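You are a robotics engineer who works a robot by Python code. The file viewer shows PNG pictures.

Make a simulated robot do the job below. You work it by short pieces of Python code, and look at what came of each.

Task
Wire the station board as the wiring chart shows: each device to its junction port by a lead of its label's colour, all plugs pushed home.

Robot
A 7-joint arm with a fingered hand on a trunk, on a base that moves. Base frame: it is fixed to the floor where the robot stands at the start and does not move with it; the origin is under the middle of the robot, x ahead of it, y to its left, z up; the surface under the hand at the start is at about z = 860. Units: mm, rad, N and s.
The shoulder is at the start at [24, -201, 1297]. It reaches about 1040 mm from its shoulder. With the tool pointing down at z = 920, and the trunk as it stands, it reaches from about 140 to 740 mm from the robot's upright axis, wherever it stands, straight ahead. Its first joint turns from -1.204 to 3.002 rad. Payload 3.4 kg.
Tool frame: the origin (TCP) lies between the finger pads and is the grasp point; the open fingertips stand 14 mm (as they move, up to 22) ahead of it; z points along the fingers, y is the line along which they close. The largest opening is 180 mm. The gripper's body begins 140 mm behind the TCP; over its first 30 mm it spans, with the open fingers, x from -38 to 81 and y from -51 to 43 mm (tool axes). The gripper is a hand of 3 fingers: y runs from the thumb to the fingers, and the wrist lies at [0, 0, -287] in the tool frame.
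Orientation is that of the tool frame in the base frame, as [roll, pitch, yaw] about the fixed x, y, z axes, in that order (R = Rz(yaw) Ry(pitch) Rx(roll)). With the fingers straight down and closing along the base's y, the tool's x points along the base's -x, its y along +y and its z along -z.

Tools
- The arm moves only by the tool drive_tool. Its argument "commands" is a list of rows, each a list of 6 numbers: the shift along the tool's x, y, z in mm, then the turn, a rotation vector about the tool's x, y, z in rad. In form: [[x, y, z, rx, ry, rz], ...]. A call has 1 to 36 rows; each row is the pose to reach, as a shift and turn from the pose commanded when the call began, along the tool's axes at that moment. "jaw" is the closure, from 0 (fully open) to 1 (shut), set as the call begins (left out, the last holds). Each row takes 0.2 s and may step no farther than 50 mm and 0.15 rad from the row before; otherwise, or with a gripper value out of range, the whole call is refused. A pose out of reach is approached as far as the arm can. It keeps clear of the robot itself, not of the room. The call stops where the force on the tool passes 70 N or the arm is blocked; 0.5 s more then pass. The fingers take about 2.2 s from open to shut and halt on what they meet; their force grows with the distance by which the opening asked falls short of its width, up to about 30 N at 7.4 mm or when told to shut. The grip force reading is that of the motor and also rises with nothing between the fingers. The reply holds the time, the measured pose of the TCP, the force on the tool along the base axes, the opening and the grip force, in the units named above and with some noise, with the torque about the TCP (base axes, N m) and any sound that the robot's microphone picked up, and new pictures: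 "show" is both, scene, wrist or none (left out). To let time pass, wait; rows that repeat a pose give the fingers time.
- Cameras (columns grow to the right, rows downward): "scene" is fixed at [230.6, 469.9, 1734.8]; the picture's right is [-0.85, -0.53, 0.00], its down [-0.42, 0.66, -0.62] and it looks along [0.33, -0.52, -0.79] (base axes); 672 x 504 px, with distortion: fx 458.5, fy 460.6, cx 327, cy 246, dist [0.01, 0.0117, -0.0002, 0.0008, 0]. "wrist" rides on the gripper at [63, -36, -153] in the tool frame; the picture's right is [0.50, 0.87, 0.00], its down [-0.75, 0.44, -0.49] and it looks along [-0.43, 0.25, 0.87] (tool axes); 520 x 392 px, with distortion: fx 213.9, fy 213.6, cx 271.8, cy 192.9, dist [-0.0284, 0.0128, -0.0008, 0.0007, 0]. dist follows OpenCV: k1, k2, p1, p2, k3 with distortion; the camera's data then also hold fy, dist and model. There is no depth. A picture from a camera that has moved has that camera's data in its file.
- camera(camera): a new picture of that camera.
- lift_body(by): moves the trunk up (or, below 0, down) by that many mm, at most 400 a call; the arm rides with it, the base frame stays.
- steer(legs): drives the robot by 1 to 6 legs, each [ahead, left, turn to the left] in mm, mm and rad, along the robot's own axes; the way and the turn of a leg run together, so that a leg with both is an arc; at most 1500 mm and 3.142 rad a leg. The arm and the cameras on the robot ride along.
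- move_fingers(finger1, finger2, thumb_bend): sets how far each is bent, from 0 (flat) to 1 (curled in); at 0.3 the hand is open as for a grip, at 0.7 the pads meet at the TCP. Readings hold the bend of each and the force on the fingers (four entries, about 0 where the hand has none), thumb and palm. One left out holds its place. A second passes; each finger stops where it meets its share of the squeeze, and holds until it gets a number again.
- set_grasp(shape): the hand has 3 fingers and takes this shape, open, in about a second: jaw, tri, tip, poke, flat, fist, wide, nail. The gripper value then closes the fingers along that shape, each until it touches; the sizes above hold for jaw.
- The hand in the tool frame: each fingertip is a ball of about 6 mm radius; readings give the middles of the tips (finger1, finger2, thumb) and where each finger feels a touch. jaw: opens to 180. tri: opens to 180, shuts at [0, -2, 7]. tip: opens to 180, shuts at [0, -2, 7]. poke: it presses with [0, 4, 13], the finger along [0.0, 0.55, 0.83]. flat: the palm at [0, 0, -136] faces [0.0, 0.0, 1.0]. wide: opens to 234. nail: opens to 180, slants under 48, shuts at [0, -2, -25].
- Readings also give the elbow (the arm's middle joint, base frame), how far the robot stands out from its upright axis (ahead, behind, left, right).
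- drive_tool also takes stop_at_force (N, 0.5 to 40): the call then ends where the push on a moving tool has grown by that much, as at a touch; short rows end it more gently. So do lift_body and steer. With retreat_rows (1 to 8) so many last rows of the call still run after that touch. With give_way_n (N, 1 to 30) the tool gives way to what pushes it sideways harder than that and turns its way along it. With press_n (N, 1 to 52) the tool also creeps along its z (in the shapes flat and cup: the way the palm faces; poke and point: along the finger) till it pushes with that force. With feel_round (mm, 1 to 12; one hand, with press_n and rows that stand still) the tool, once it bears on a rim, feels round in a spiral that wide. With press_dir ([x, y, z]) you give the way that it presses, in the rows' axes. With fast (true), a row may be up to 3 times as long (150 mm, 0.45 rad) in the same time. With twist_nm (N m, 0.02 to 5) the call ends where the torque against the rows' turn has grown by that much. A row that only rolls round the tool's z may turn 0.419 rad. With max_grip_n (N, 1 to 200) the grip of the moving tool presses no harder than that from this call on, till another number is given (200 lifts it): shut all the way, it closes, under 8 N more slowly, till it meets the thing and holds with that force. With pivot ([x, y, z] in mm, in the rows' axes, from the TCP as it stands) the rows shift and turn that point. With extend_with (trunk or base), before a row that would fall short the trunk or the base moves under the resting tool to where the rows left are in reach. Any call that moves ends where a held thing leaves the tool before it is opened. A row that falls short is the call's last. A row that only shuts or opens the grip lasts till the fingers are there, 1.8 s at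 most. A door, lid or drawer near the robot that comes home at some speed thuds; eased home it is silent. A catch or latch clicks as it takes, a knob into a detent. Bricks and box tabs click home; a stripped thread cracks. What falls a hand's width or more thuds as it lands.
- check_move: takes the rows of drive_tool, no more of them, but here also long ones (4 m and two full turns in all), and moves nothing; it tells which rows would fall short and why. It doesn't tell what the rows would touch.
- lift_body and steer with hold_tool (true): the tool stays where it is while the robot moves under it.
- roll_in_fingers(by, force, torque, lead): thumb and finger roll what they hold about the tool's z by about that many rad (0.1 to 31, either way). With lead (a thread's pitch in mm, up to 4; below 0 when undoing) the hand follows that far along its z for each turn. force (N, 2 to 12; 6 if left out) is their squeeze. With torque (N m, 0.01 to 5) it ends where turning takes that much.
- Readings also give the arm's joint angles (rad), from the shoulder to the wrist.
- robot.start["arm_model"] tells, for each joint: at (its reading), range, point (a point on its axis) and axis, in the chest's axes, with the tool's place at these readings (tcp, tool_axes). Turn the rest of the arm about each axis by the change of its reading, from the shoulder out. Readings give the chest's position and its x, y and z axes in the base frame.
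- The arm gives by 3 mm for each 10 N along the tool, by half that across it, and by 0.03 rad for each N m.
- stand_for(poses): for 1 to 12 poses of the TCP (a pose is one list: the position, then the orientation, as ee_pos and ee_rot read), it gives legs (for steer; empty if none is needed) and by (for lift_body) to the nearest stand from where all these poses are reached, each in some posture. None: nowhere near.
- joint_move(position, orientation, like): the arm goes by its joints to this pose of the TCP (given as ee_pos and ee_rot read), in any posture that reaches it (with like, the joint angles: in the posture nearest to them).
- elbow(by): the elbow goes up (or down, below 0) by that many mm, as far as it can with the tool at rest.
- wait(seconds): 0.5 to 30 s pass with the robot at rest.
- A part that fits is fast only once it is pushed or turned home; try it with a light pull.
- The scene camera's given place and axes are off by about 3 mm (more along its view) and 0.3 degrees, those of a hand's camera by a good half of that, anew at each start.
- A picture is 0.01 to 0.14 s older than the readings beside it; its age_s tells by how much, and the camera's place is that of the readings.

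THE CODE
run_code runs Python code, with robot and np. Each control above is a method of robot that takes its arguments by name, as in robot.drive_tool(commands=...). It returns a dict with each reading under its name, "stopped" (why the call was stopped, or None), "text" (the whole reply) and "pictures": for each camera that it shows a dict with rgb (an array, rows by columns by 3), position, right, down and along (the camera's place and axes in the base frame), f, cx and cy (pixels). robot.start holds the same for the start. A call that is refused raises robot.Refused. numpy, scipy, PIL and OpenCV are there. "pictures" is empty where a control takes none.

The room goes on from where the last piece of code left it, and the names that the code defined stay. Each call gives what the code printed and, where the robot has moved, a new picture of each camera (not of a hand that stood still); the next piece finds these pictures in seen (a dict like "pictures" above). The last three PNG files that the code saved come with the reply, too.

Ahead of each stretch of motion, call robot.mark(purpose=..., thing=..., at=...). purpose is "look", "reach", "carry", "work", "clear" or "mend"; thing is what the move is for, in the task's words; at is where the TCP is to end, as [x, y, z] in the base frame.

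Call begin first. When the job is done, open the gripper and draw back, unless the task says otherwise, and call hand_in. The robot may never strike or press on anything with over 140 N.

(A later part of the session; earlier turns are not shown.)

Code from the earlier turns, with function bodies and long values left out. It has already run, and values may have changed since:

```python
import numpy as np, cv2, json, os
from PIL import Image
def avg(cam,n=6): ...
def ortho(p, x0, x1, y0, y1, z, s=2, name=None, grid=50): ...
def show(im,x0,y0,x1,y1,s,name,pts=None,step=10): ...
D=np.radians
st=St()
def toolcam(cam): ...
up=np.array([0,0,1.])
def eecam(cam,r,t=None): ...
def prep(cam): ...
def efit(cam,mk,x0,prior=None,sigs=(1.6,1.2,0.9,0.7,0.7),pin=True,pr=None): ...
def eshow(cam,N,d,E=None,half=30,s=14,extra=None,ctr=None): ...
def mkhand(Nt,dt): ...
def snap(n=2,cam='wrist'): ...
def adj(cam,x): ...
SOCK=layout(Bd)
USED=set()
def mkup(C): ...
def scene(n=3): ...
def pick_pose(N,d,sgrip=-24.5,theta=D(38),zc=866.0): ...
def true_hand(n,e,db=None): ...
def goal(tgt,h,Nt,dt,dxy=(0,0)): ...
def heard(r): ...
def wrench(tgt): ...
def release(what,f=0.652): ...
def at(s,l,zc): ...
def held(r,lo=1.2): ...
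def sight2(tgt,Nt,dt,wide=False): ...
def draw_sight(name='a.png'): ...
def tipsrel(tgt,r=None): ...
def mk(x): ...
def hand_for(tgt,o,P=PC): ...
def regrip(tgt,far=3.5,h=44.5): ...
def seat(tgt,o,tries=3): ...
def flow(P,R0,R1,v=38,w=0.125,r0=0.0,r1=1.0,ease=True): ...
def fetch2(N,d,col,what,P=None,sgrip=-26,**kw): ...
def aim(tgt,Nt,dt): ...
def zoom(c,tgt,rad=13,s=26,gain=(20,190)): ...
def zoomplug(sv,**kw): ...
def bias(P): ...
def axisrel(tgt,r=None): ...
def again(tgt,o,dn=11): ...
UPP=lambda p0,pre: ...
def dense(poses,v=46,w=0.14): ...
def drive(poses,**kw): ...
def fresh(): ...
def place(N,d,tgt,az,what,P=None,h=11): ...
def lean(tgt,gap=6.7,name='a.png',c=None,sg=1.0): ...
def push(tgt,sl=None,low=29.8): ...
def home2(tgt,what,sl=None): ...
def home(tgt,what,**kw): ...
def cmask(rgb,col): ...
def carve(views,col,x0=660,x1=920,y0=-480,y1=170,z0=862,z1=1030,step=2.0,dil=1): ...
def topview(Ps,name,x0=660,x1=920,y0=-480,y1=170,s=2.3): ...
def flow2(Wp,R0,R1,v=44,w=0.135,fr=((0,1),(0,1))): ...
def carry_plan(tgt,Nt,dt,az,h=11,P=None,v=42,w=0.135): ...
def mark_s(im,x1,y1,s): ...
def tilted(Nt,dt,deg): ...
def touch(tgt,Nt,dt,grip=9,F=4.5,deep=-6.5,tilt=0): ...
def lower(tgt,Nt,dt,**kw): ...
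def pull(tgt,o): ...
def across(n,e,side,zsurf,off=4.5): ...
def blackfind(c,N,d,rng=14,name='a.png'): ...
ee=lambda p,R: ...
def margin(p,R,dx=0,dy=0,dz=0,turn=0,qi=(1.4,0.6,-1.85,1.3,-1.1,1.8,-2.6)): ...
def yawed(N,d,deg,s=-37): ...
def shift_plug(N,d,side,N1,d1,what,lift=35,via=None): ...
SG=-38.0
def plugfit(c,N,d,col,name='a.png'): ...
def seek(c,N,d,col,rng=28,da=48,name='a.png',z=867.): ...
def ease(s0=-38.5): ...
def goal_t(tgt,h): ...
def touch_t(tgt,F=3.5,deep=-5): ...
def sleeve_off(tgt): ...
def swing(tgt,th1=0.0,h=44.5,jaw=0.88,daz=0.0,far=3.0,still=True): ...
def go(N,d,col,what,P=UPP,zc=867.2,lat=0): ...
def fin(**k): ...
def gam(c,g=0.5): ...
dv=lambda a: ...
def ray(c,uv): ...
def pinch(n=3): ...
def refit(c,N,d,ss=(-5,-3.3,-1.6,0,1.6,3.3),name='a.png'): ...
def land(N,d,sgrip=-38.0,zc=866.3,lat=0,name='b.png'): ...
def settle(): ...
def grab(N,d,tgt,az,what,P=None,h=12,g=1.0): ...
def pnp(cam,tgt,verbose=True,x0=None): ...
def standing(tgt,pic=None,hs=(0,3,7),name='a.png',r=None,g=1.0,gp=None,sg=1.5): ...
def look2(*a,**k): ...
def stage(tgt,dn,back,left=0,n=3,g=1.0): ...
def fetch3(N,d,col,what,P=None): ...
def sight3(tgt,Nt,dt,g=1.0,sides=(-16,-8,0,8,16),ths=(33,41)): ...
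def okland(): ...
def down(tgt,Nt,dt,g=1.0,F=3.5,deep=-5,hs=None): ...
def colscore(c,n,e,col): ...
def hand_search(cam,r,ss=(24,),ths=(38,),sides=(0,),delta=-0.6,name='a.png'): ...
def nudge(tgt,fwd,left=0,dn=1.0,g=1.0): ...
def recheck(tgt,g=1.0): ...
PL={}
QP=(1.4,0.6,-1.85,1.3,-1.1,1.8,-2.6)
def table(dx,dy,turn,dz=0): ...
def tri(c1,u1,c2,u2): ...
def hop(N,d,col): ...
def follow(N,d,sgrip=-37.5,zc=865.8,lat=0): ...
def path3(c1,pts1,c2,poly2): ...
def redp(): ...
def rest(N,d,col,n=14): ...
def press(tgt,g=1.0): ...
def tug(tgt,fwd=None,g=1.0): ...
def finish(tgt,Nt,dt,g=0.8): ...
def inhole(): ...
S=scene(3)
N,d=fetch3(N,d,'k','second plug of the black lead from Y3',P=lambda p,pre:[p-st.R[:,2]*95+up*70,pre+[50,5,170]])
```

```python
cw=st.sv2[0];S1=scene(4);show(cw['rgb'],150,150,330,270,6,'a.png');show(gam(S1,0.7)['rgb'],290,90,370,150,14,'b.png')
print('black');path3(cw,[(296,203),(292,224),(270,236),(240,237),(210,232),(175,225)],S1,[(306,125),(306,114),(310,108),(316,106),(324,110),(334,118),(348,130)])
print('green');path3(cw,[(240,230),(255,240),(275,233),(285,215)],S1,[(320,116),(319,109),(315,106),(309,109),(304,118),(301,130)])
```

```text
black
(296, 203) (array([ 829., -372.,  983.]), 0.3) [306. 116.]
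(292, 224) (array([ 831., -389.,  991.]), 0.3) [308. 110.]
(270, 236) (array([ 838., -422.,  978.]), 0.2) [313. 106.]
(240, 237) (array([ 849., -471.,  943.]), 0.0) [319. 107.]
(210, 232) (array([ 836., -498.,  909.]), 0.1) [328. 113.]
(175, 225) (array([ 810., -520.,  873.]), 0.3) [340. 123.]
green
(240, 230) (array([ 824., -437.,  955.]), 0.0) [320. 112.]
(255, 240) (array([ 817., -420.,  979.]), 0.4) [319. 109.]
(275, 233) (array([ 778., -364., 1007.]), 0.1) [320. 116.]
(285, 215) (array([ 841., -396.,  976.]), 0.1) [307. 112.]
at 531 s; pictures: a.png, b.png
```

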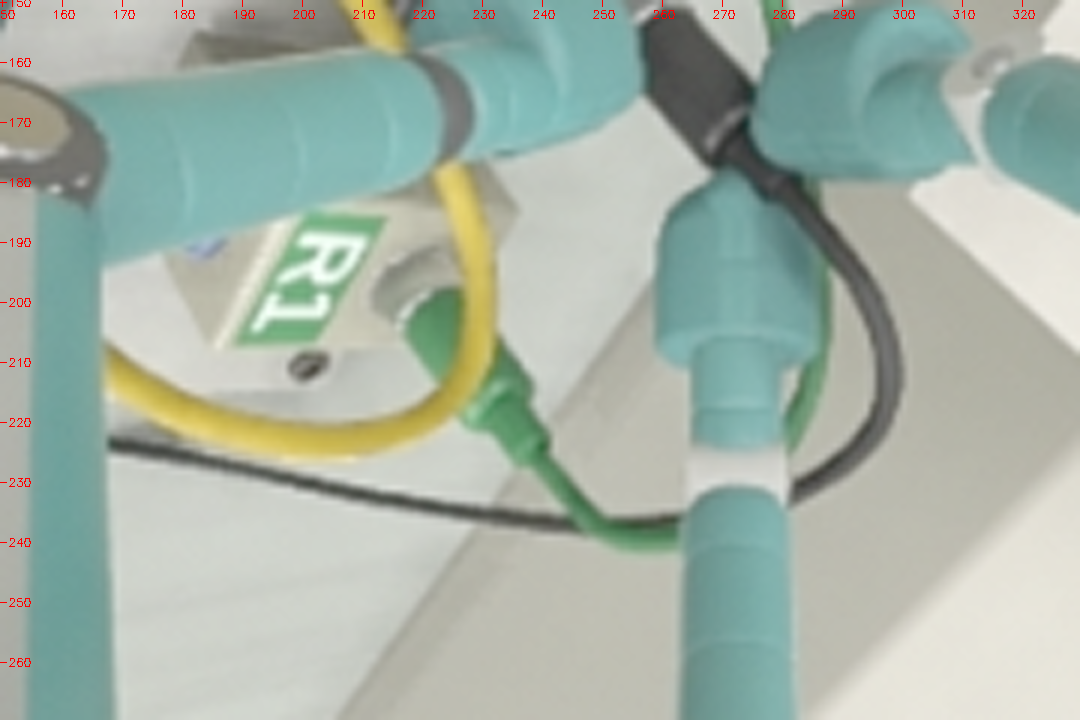

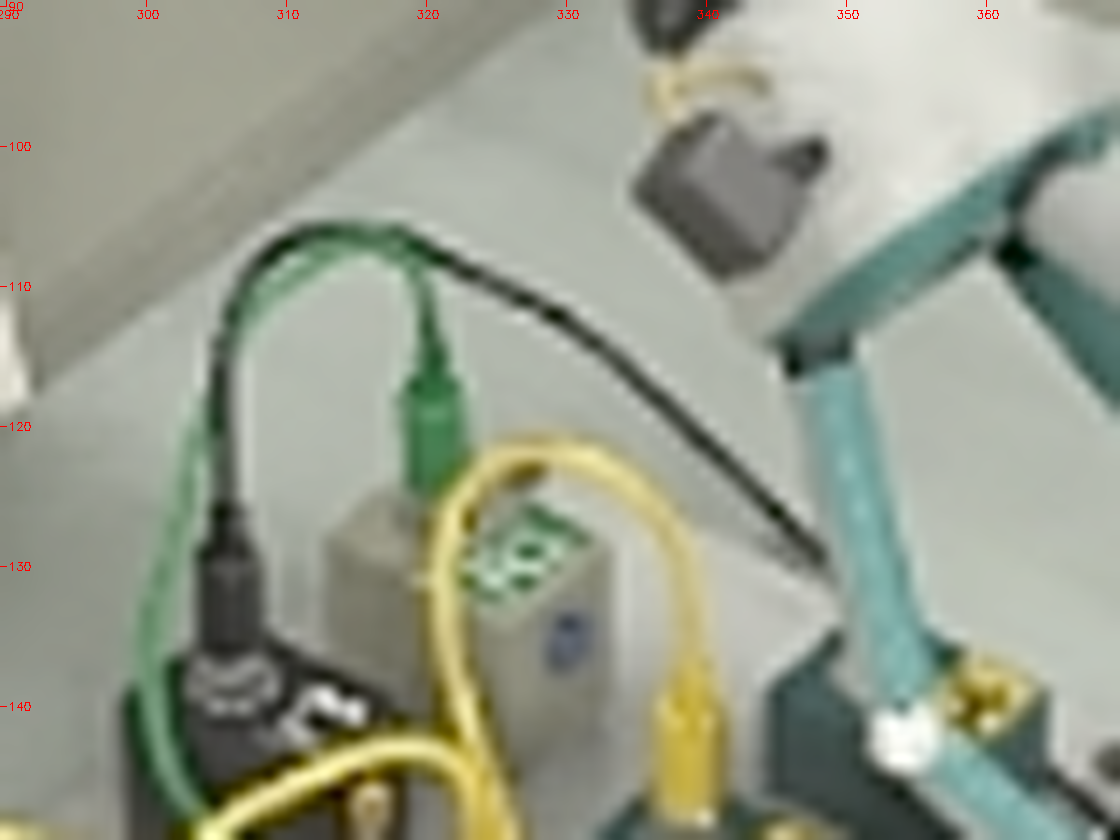

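```python
N,d=land(N,d,zc=865.8)
Nt=None
if okland():
    P=dict(via=[(625,-450,960),(690,-410,1100),(755,-275,1150),(805,-150,1075)],last=(-8,-4,42),fr=((0,.02,.7,1),(0,0,1,1)))
    Nt,dt=grab(N,d,'X7',D(-15),'second plug of the black lead from Y3, to X7',P=P,g=0.55,h=13)
    show(scene(2)['rgb'].astype(np.uint8),200,80,420,240,5,'c.png')
```

```text
landed 531.9 [601.4, -450.8, 876.2] [-1.2, 0.4, 0.6] [0.6, 1.2] [[14.7, 11.8, 11.3], [-11.5, 9.2, 14.0], None]
plug [ 563.3 -442.1  867. ] yaw -12.1 score 53 rms 0.28 n=79 moved [0.6 1.4] others [('52', 0.1), ('51', 0.1), ('50', 0.2), ('28', -3.0)]
tips in plug frame [[-37.8, 12.6, -0.4], [-38.1, -13.2, -1.2], [-19.8, -1.2, 22.9]]
   532.9 [0.68, 0.69, 0.63] [2.0, 2.0] [[10.5, 5.0, 8.2], [-7.7, 5.7, 8.3]] [[5.0, 5.4, 7.9], [-3.7, 5.0, 8.7], None] z [867.8 867.2] Fz 1.67
   533.8 [0.69, 0.69, 0.63] [5.1, 5.1] [[8.7, 4.9, 8.4], [-8.0, 3.5, 8.0]] [[3.9, 4.7, 8.3], [-4.0, 4.1, 7.5], None] z [868.  869.3] Fz -0.09
half width 8.4 centre 0.3 tips z [868.  869.3] landing z 866.2
expected side 2
carried 538.4 None [826.1, -125.9, 961.8] ff [4.9, 4.8, 0.0, 0.0, 0.0, 0.0] [[8.6, 6.2, 7.7], [-8.0, 3.5, 8.0], [-0.6, -22.7, 6.8]] [[2.8, 6.7, 9.1], [-4.3, 4.4, 8.3], None] q [1.801, 0.138, -1.986, 1.442, -1.986, 0.922, -1.923]
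score 49 (colour 49) N [ -1.   -11.31  41.88] theta 25.3 side -1.7 tip [ -1.3  -15.57  50.92] off x -0.1 n -0.1 s -37.7 rms 0.38 n=65
score 44 (colour 46) N [  4.06 -16.51  37.9 ] theta 34.5 side 6.1 tip [  5.12 -22.13  46.1 ] off x -0.2 n -0.6 s -37.0 rms 0.41 n=64
score 44 (colour 49) N [  3.31 -15.7   38.91] theta 32.5 side 4.9 tip [  4.17 -21.05  47.32] off x -0.2 n -0.6 s -37.4 rms 0.42 n=63
pnp [ 0.3   0.96 -0.59  1.17 -0.4   3.19] {'X3': 0.03, 'Y1': 0.02} TCP shift [ 0.42  1.51 -0.56]
tip - socket [ 9.6  3.7 11.3] pin dir [ 0.23  0.   -0.97] 2.4 s
at 538 s; pictures: scene, wrist, b.png, a.png, c.png
```

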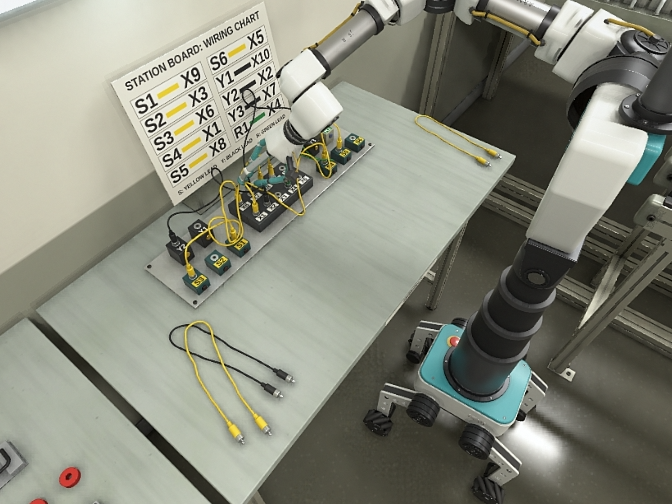

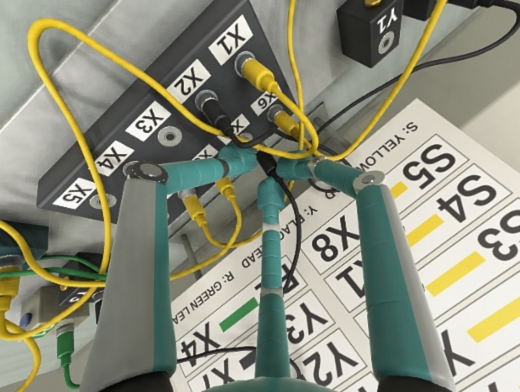

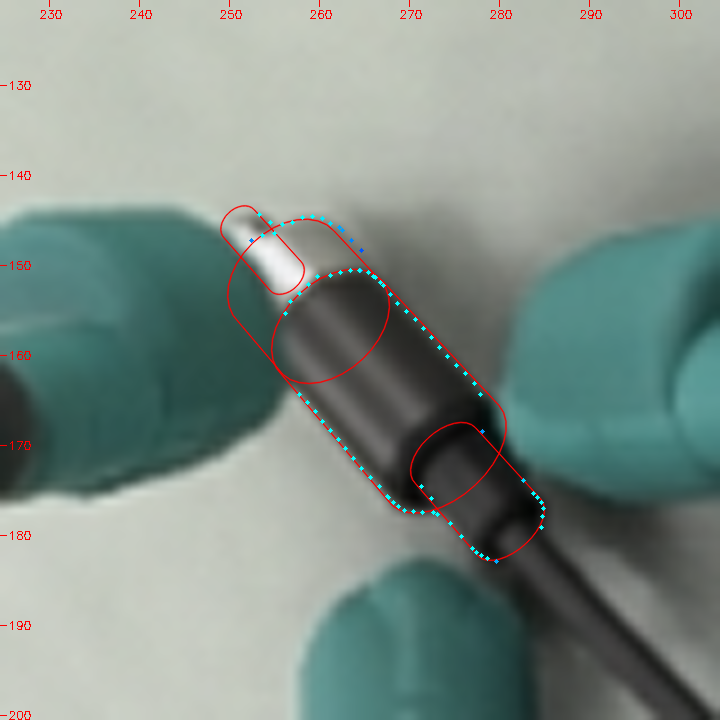

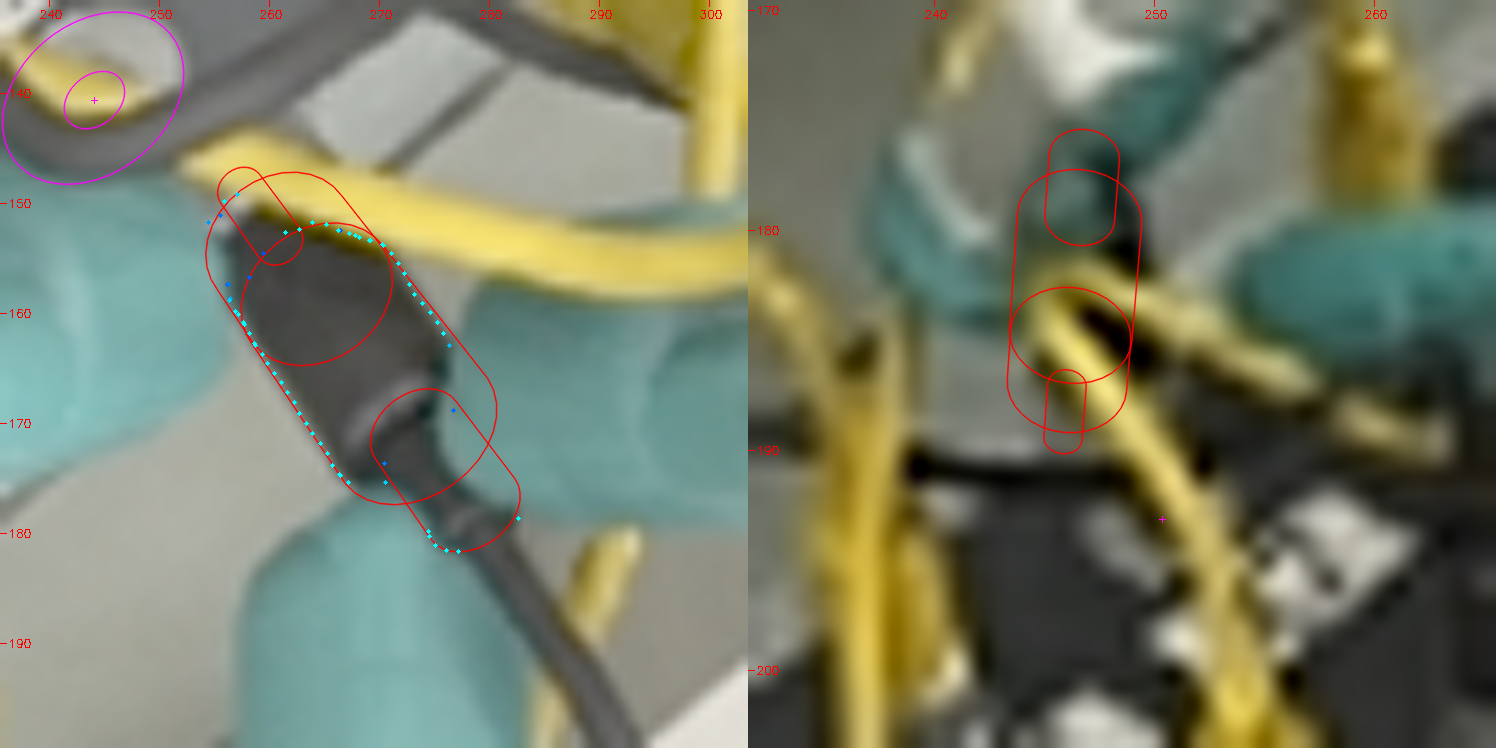

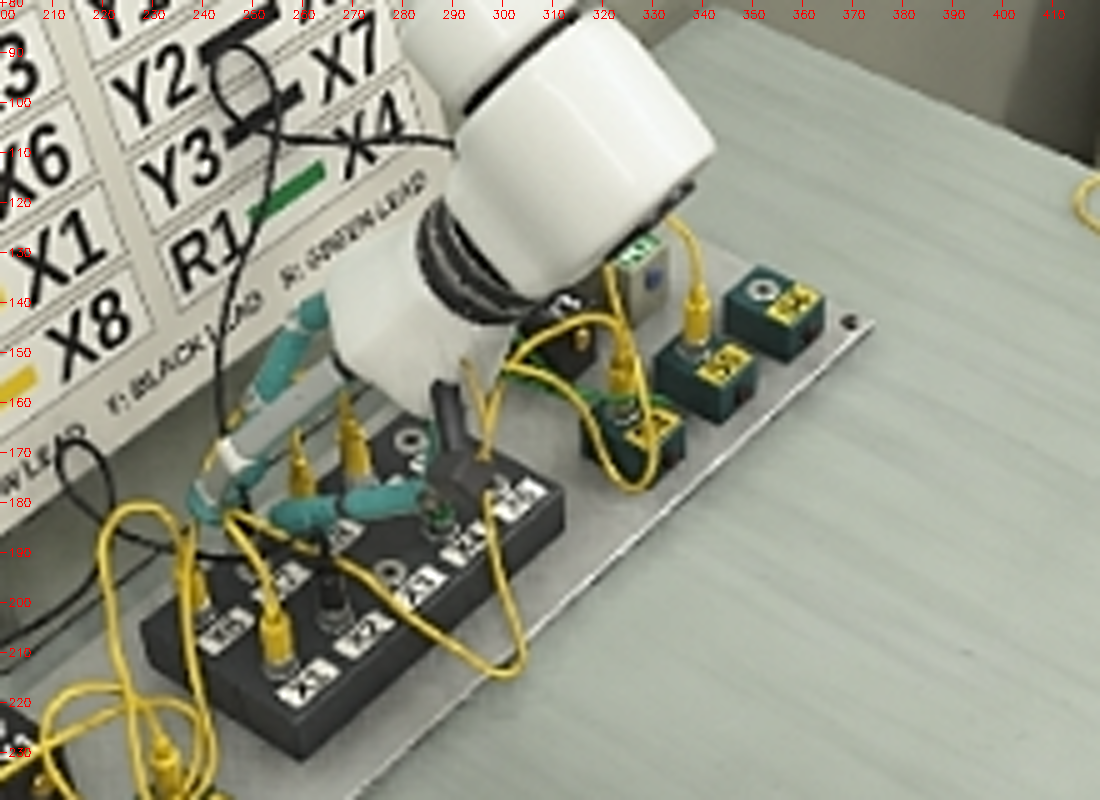

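```python
W=avg('wrist',4);st.r=dict(st.r);st.r['pictures']={'wrist':W,'scene':scene(2)}
tc=toolcam(eecam(gam(W,0.6),st.r));pr=prep(tc);Pm=np.mean(st.r['fingertips'][:2],0);ims=[];sol={}
for th in (33,37,41):
    e0=np.array([np.sin(D(7)),-np.cos(D(7))*np.sin(D(th)),np.cos(D(7))*np.cos(D(th))]);mk=mkhand(Pm+e0*37.5,e0)
    def prior(x):
        n,e=mk(x);nn=np.cross(e,[1.,0,0]);nn/=np.linalg.norm(nn);v=n-Pm;a=v-(v@e)*e
        return np.array([0.6*a[0]/0.5,0.6*(a@nn+0.2)/0.7,(np.degrees(np.arctan2(-e[1],e[2]))-th)/0.1,(v@e-37.5)/1.5])
    (n,e),x,E,rms=efit(tc,mk,np.zeros(5),prior=prior,sigs=(1.6,1.0,0.7),pin=False,pr=pr);sol[th]=(n,e,E)
    print(th,n.round(1),'side %.1f s %.1f rms %.2f n=%d'%(np.degrees(np.arcsin(e[0])),(n-Pm)@e,rms,len(E[0])),'tip',(n+e*10).round(1));ims.append(eshow(tc,n,e,None,half=22,s=12))
Image.fromarray(np.hstack(ims)).save('a.png');show(gam(W,0.6)['rgb'],235,125,290,185,16,'b.png');
```

```text
33 [  3.2 -15.8  39.1] side 5.0 s 37.5 rms 0.43 n=57 tip [  4.1 -21.3  47.4]
37 [  4.4 -17.2  37.4] side 7.4 s 37.1 rms 0.39 n=52 tip [  5.7 -23.2  45.4]
41 [  5.8 -19.   35.6] side 9.5 s 36.9 rms 0.43 n=52 tip [  7.5 -25.4  43. ]
at 538 s; pictures: a.png, b.png
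```

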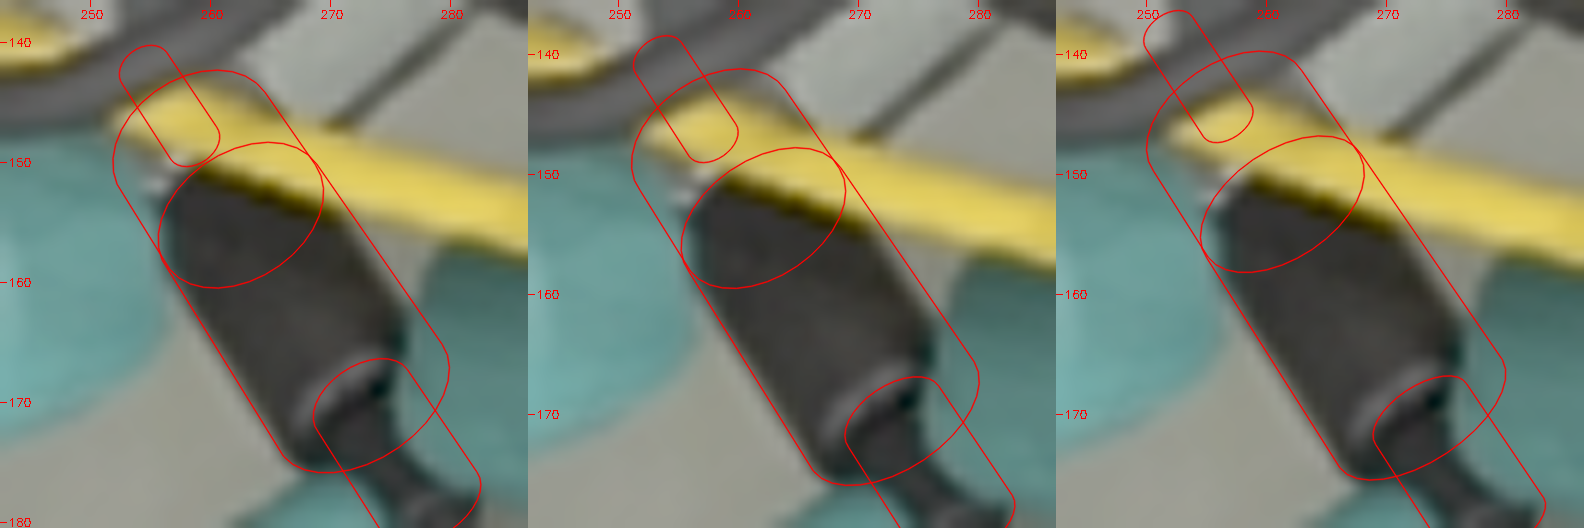

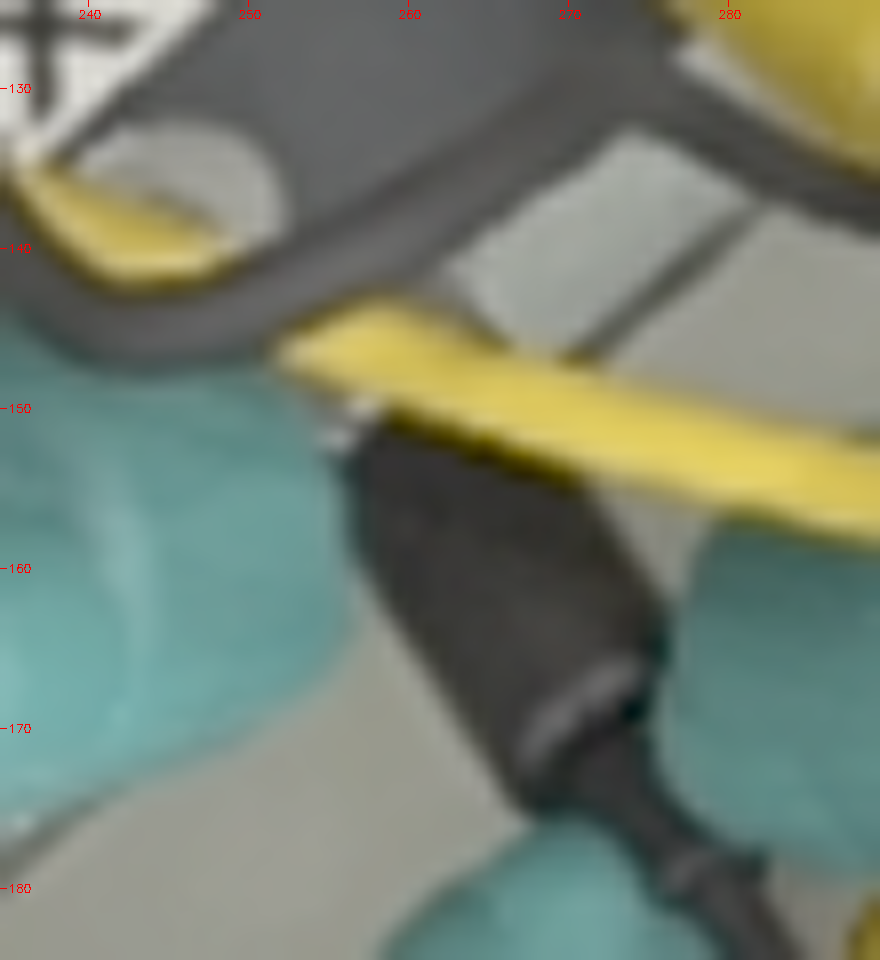

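```python
Nt=sol[37][0]*0.85+sol[33][0]*0.15;dt=sol[37][1]*0.85+sol[33][1]*0.15;dt/=np.linalg.norm(dt)
n2,_=true_hand(Nt,dt);st.err=st.pt+st.Rt@(n2+dt*10)-SOCK['X7'];print(st.err,st.Rt@dt)
r=down('X7',Nt,dt,g=0.6)
```

```text
[-1.11  7.33 10.52] [ 0.    0.08 -1.  ]
touched 540.6 None [828.3, -130.7, 947.8] F [-0.3, 0.5, 2.6] ff [5.0, 5.0, 0.0, 0.1, 0.0, 0.0] [[6.4, 6.6, 8.3], [-7.7, 3.2, 7.3], [-0.6, -22.7, 6.8]]
tip - socket by the readings [ 0.8 -1.1 -3.8] []
   pinch rel socket (toward hand, left, up) [-0.6 -1.5 43.8] half width 7.1 F [-0.3, 0.5, 2.6] ff [5.0, 5.0] 0.0 []
score 34 (colour 35) N [  8.96 -17.86  33.85] theta 40.7 side 14.7 tip [ 11.5  -24.16  41.18] off x 0.5 n -0.3 s -35.9 rms 0.42 n=63
score 33 (colour 33) N [  9.16 -18.11  33.56] theta 41.3 side 15.0 tip [ 11.74 -24.48  40.82] off x 0.5 n -0.3 s -35.9 rms 0.43 n=64
score 31 (colour 24) N [  3.78 -14.98  39.18] theta 34.9 side 6.8 tip [  4.97 -20.66  47.33] off x -0.0 n 1.6 s -37.4 rms 0.38 n=53
pnp [ 0.69  0.72 -0.61  1.19 -0.95  1.67] {'X3': 0.01, 'Y1': 0.03} TCP shift [ 0.81  1.07 -0.5 ]
by the picture: tip (toward hand, left, up) [ 3.9  3.9 -1.7] sleeve [-0.3 -1.5 43.8]
at 541 s; pictures: scene, wrist, b.png
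```

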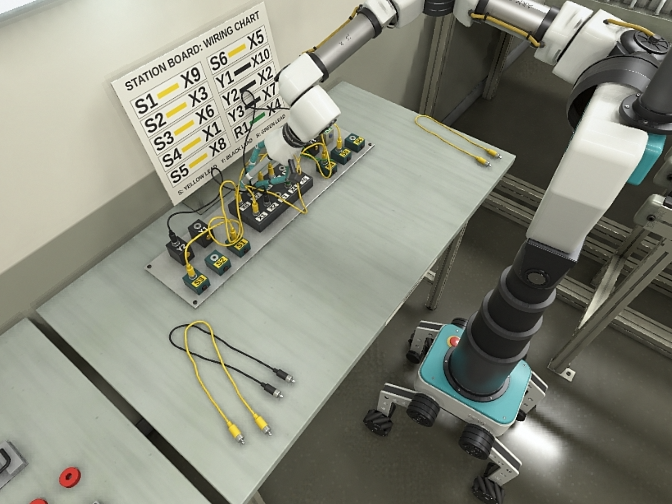

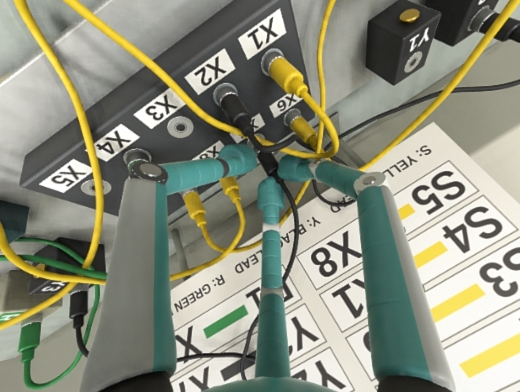

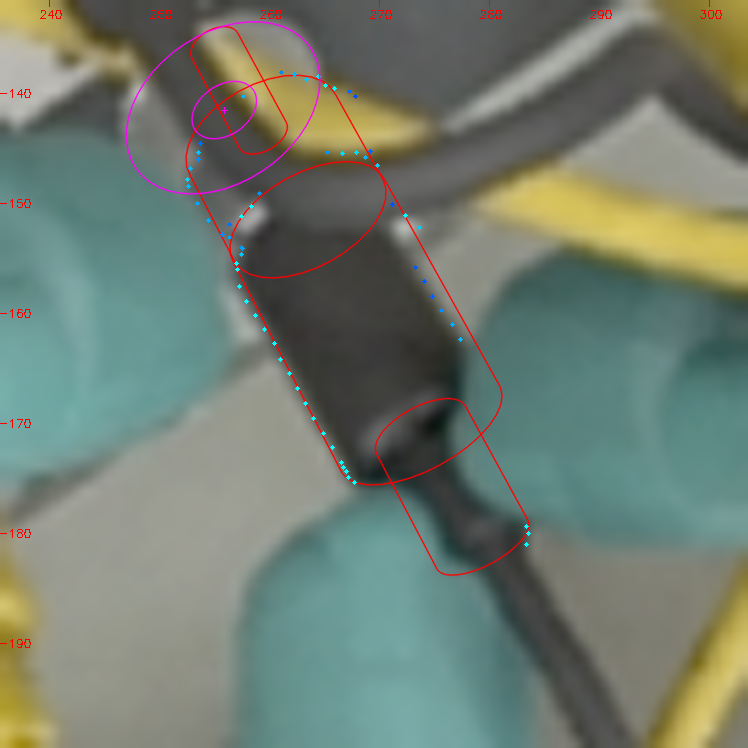

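```python
W=avg('wrist',4);st.gap,st.sl=standing('X7',pic=W,hs=(6.7,),gp=6.7,g=0.6,name='b.png')
S=scene(4);Image.fromarray(eshow(gam(S,0.6),SOCK['X7']+up*6.7,-up,None,half=16,s=26)).save('c.png')
```

```text
pnp [ 0.69  0.72 -0.61  1.18 -0.95  1.68] {'X3': 0.01, 'Y1': 0.03} TCP shift [ 0.81  1.06 -0.5 ]
score 33 gap 6.3 rms 0.30 sleeve (toward hand, left, up) [-5.6 -3.5 41.8]
at 541 s; pictures: b.png, c.png
```

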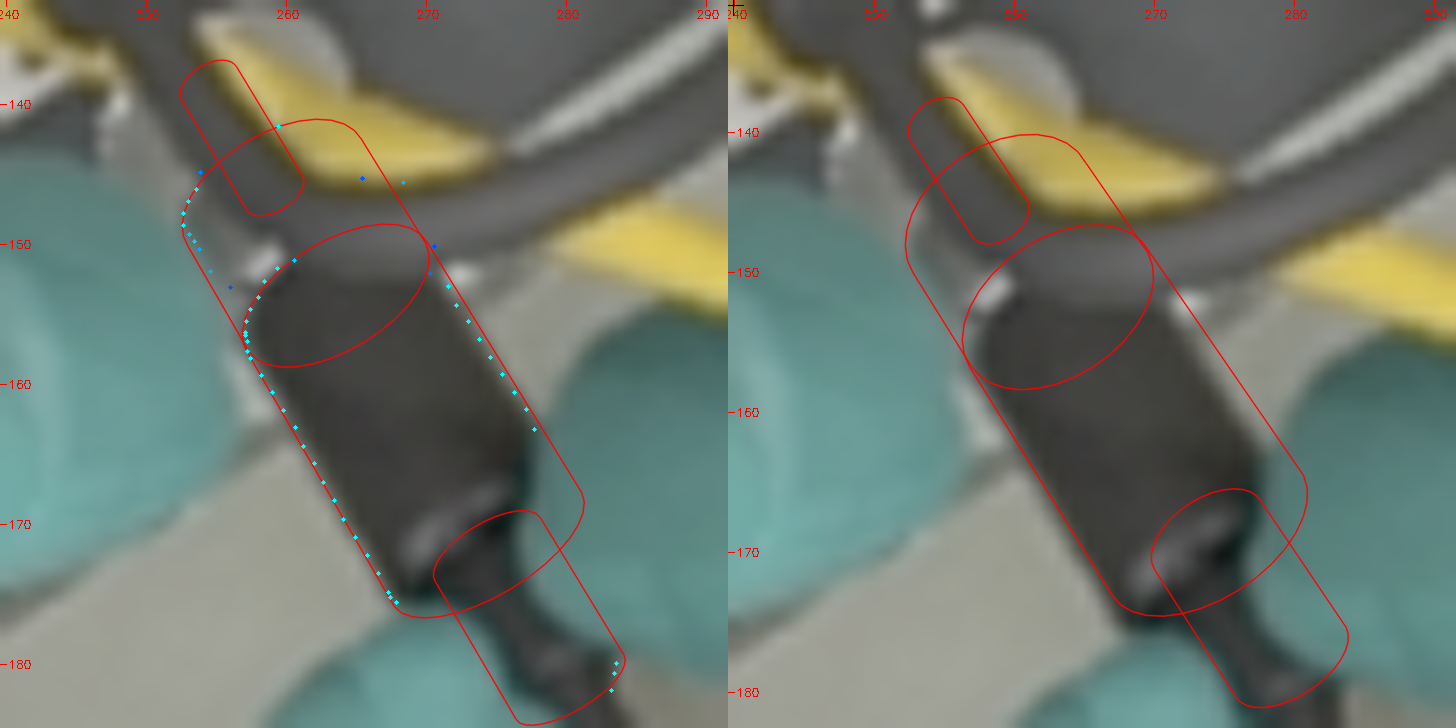

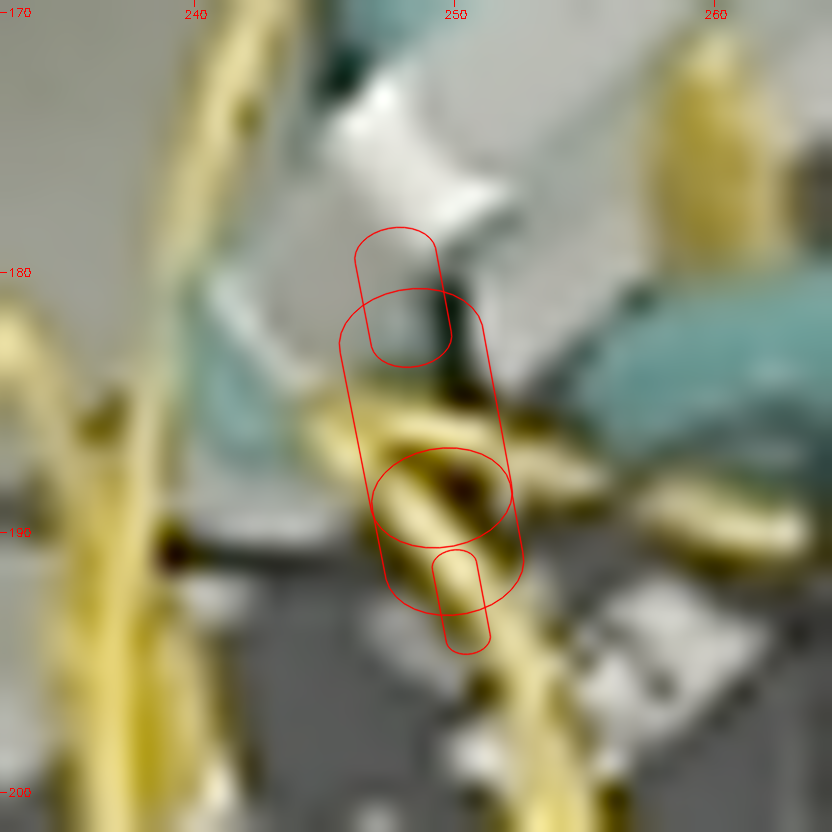

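```python
redp();st.o=tipsrel('X7');st.sl=np.array([-1.2,-1.2,43.])
if press('X7',g=0.8): tug('X7',g=0.8)
```

```text
pinch rel socket (toward hand, left, up) [-0.7 -1.8 43.9] half width 7.1 F [-0.3, 0.5, 2.6] ff [5.0, 5.0] 0.0 []
541.7 None [[6.1, 11.0, 8.4], [-8.0, 5.4, 7.2]]
   pinch rel socket (toward hand, left, up) [-1.4 -0.9 40.6] half width 7.0 F [0.7, -0.7, 8.0] ff [5.2, 7.6] 0.0 []
pnp [-0.15  0.37 -0.69  0.55  0.22  2.54] {'X3': 0.02} TCP shift [-0.12  0.78 -0.73]
score 27 gap 1.9 rms 0.45 sleeve (toward hand, left, up) [-11.7  -5.3  35.7]
542.9 None [[4.4, 11.2, 6.9], [-11.2, 6.5, 8.3]]
   pinch rel socket (toward hand, left, up) [ 1.3 -1.4 34.8] half width 7.8 F [0.7, -0.2, 11.5] ff [5.6, 8.4] 0.0 ['heard: snap']
pnp [ 0.19  0.54 -0.52  0.66 -0.34  2.78] {'X3': 0.02} TCP shift [ 0.28  1.   -0.48]
score 26 gap -2.0 rms 0.41 sleeve (toward hand, left, up) [-8.2 -4.9 32.7]
   pinch rel socket (toward hand, left, up) [ 3.1 -0.4 39.7] half width 7.0 F [0.0, 0.1, -0.3] ff [1.9, 1.6] 0.0 []
pnp [ 0.54  0.82 -1.24  1.24 -0.12  0.93] {'X3': 0.03, 'Y1': 0.04} TCP shift [ 0.57  1.07 -1.25]
score 22 gap 0.4 rms 0.36 sleeve (toward hand, left, up) [ 0.3  0.4 36.4]
at 544 s; pictures: scene, wrist, a.png, c.png
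```

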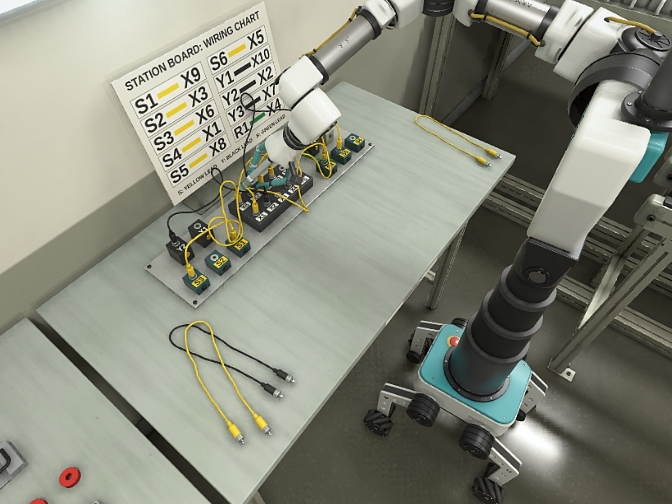

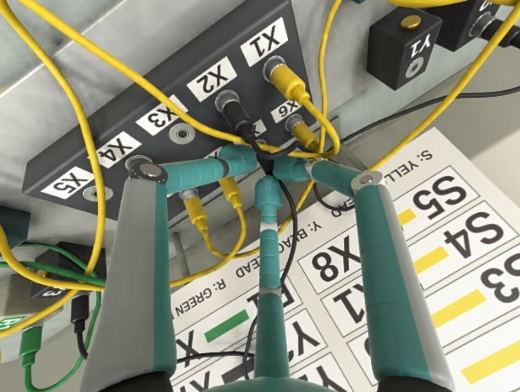

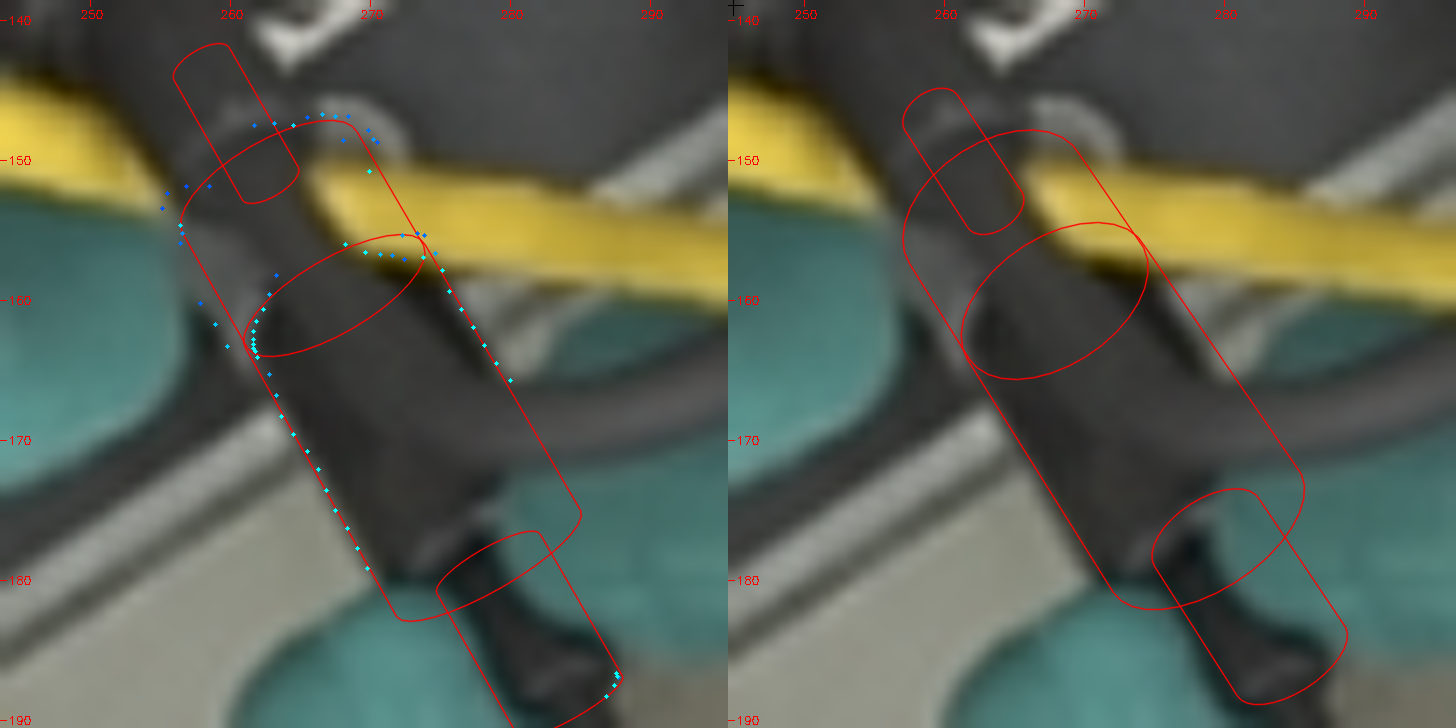

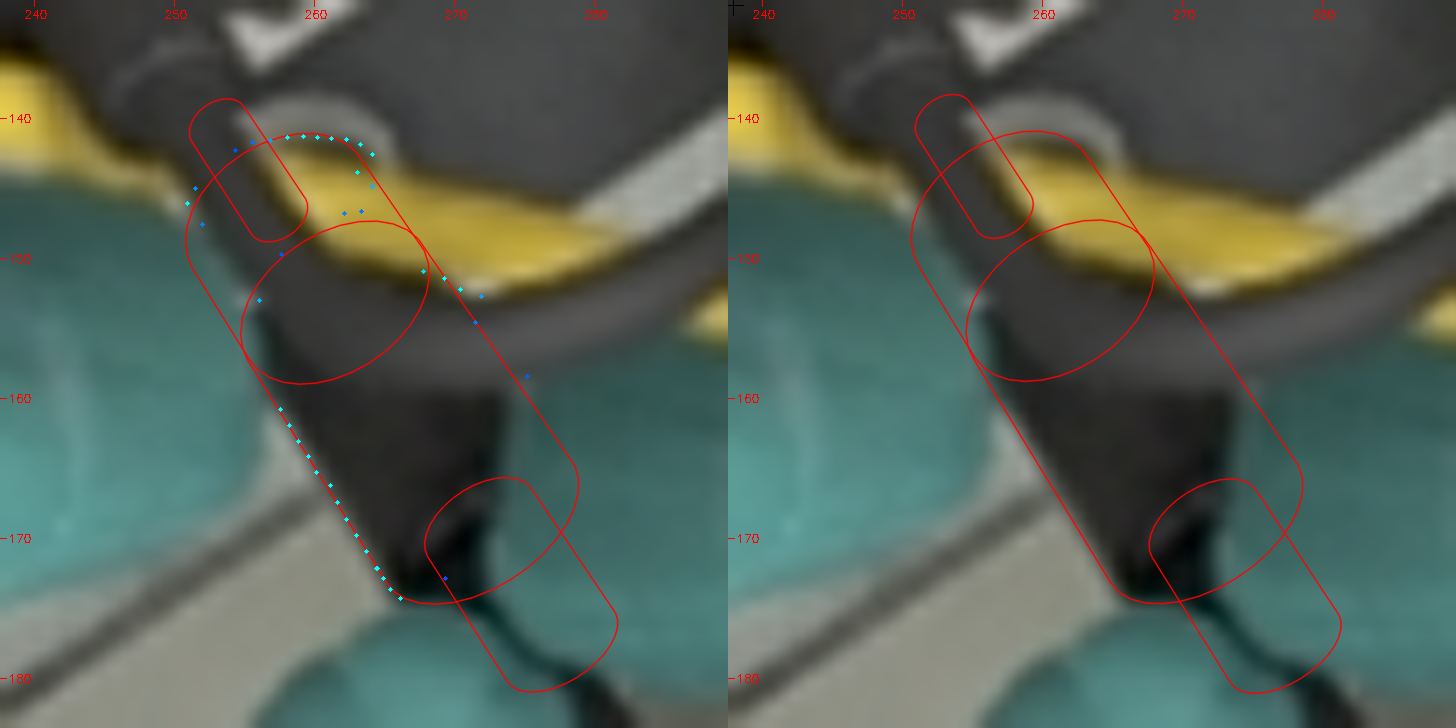

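```python
USED.add('X7');cw=adj(snap(2),st.x)
S=scene(3);N,d=seek(S,PL['L10b'][0]+[0,3,0],dv(-12),'y',rng=6,da=6,name=None);d=dv(-11)
release('black plug in X7',0.662)
st.col='y'
N,d=fetch3(N,d,'y','first plug of a yellow lead, for X5',P=lambda p,pre:[p-st.R[:,2]*110+up*90,pre+[120,90,230]])
S1=scene(3);show(S1['rgb'].astype(np.uint8),200,80,420,240,5,'c.png');show(cw['rgb'].astype(np.uint8),0,100,260,392,3,'b.png',step=20);
```

```text
plug [ 354.8 -633.2  867. ] yaw -20.8 match 25 rms 0.40 n=143 moved [-0.   4.2]
open [[13.9, 8.3, 7.5], [-14.5, 6.3, 7.0], [-0.6, -22.7, 6.8]] [0.0, 0.0, 0.0, 0.0, 0.0, 0.1]
hover 549.9 None [411.8, -636.8, 897.4] [-0.4, -0.2, -0.6] q [1.614, 1.169, -2.204, 1.52, -1.119, 1.775, -2.712]
plug [ 353.5 -636.1  867. ] yaw -15.0 match 36 rms 0.34 n=84 moved [-1.3 -2.9]
plug [ 355.9 -636.7  867. ] yaw -15.1 score 65 rms 0.28 n=102 moved [ 2.3 -0.5] others [('65', 0.0), ('64', 0.0), ('62', 0.4), ('47', 2.5), ('40', 5.4)]
at 550 s; pictures: scene, wrist, a.png, c.png, b.png
```

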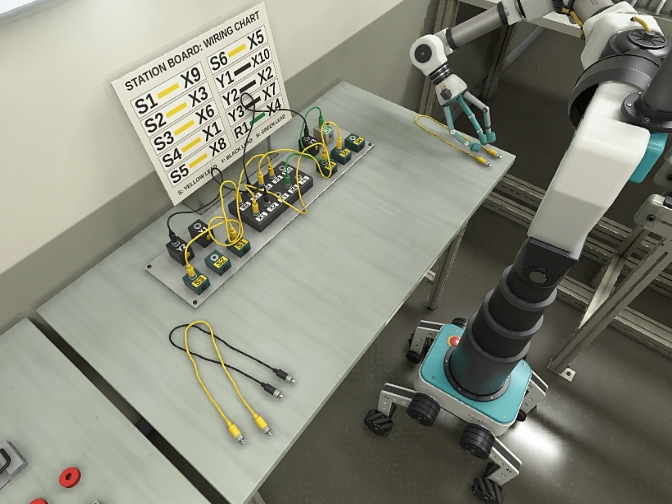

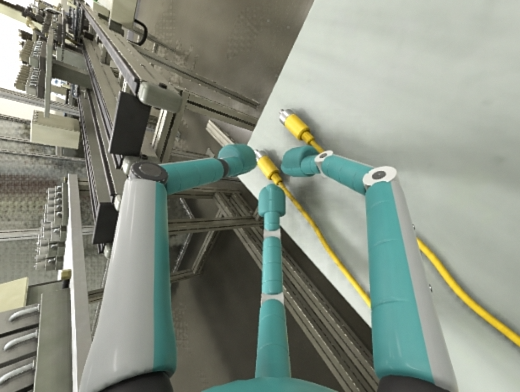

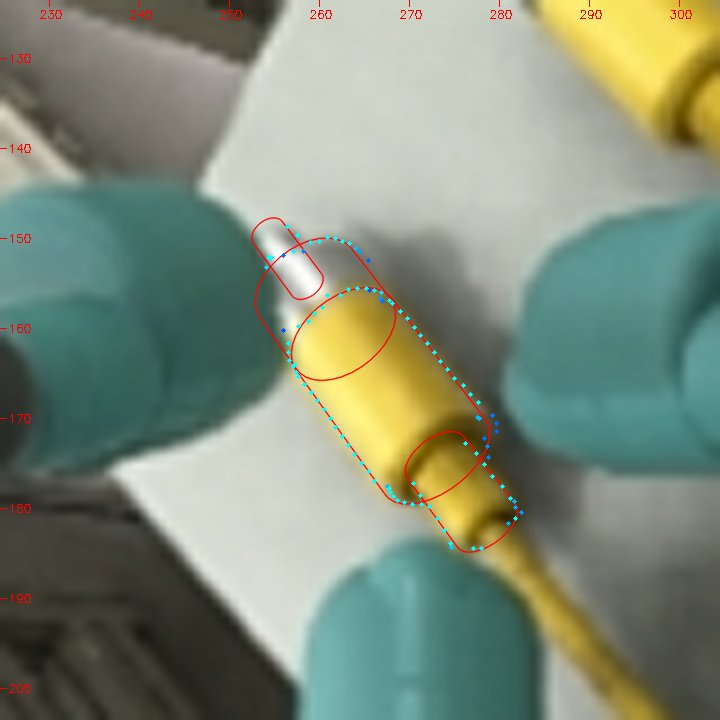

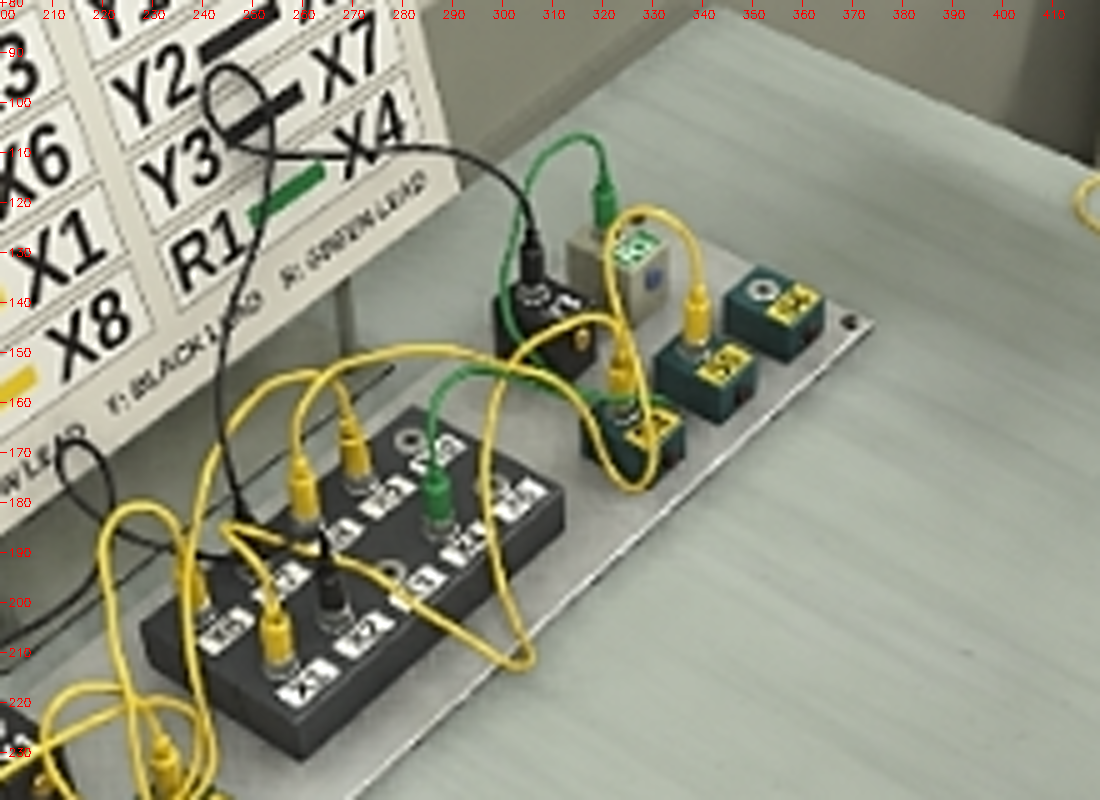

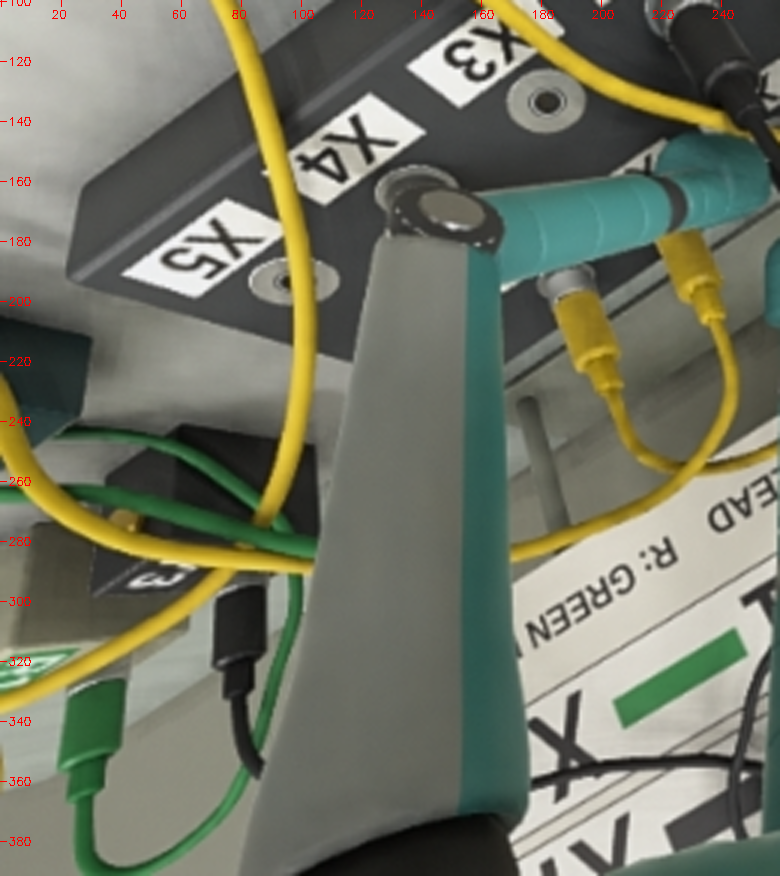

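```python
print('S4 cable');path3(cw,[(85,130),(96,170),(101,210),(98,245),(86,274),(60,300),(20,324)],S1,[(305,211),(300,198),(297,180),(298,163),(302,152),(310,146),(318,143),(323,146)])
print('green');path3(cw,[(103,282),(70,273),(40,266),(5,264)],S1,[(287,172),(286,163),(290,155),(297,153),(308,156),(320,159),(333,161)])
print('X8 cable');path3(cw,[(230,258),(200,274),(172,283),(100,288),(60,284),(25,271),(5,245)],S1,[(260,170),(260,161),(266,154),(282,149),(298,151),(312,157),(320,168),(326,177)])
```

```text
S4 cable
(85, 130) (array([ 733., -189.,  906.]), 0.0) [298. 192.]
(96, 170) (array([ 752., -212.,  907.]), 0.2) [297. 183.]
(101, 210) (array([ 771., -239.,  915.]), 0.3) [297. 172.]
(98, 245) (array([ 827., -335.,  877.]), 0.0) [300. 155.]
(86, 274) (array([ 755., -229.,  970.]), 0.0) [299. 160.]
(60, 300) (array([ 717., -171., 1008.]), 0.1) [297. 167.]
(20, 324) (array([ 704., -151., 1020.]), 0.0) [297. 171.]
green
(103, 282) (array([ 781., -257.,  961.]), 0.1) [297. 153.]
(70, 273) (array([ 774., -280.,  941.]), 0.2) [304. 155.]
(40, 266) (array([ 764., -295.,  928.]), 0.3) [311. 157.]
(5, 264) (array([ 751., -305.,  920.]), 0.2) [317. 158.]
X8 cable
(230, 258) (array([ 832., -190.,  978.]), 0.3) [264. 155.]
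(200, 274) (array([ 826., -216.,  977.]), 0.4) [272. 151.]
(172, 283) (array([ 814., -233.,  975.]), 0.4) [280. 149.]
(100, 288) (array([ 783., -264.,  961.]), 0.1) [297. 151.]
(60, 284) (array([ 768., -277.,  951.]), 0.4) [305. 153.]
(25, 271) (array([ 755., -288.,  935.]), 0.3) [312. 157.]
(5, 245) (array([ 747., -300.,  909.]), 0.0) [317. 163.]
at 550 s; pictures: none, as the robot has not moved
```

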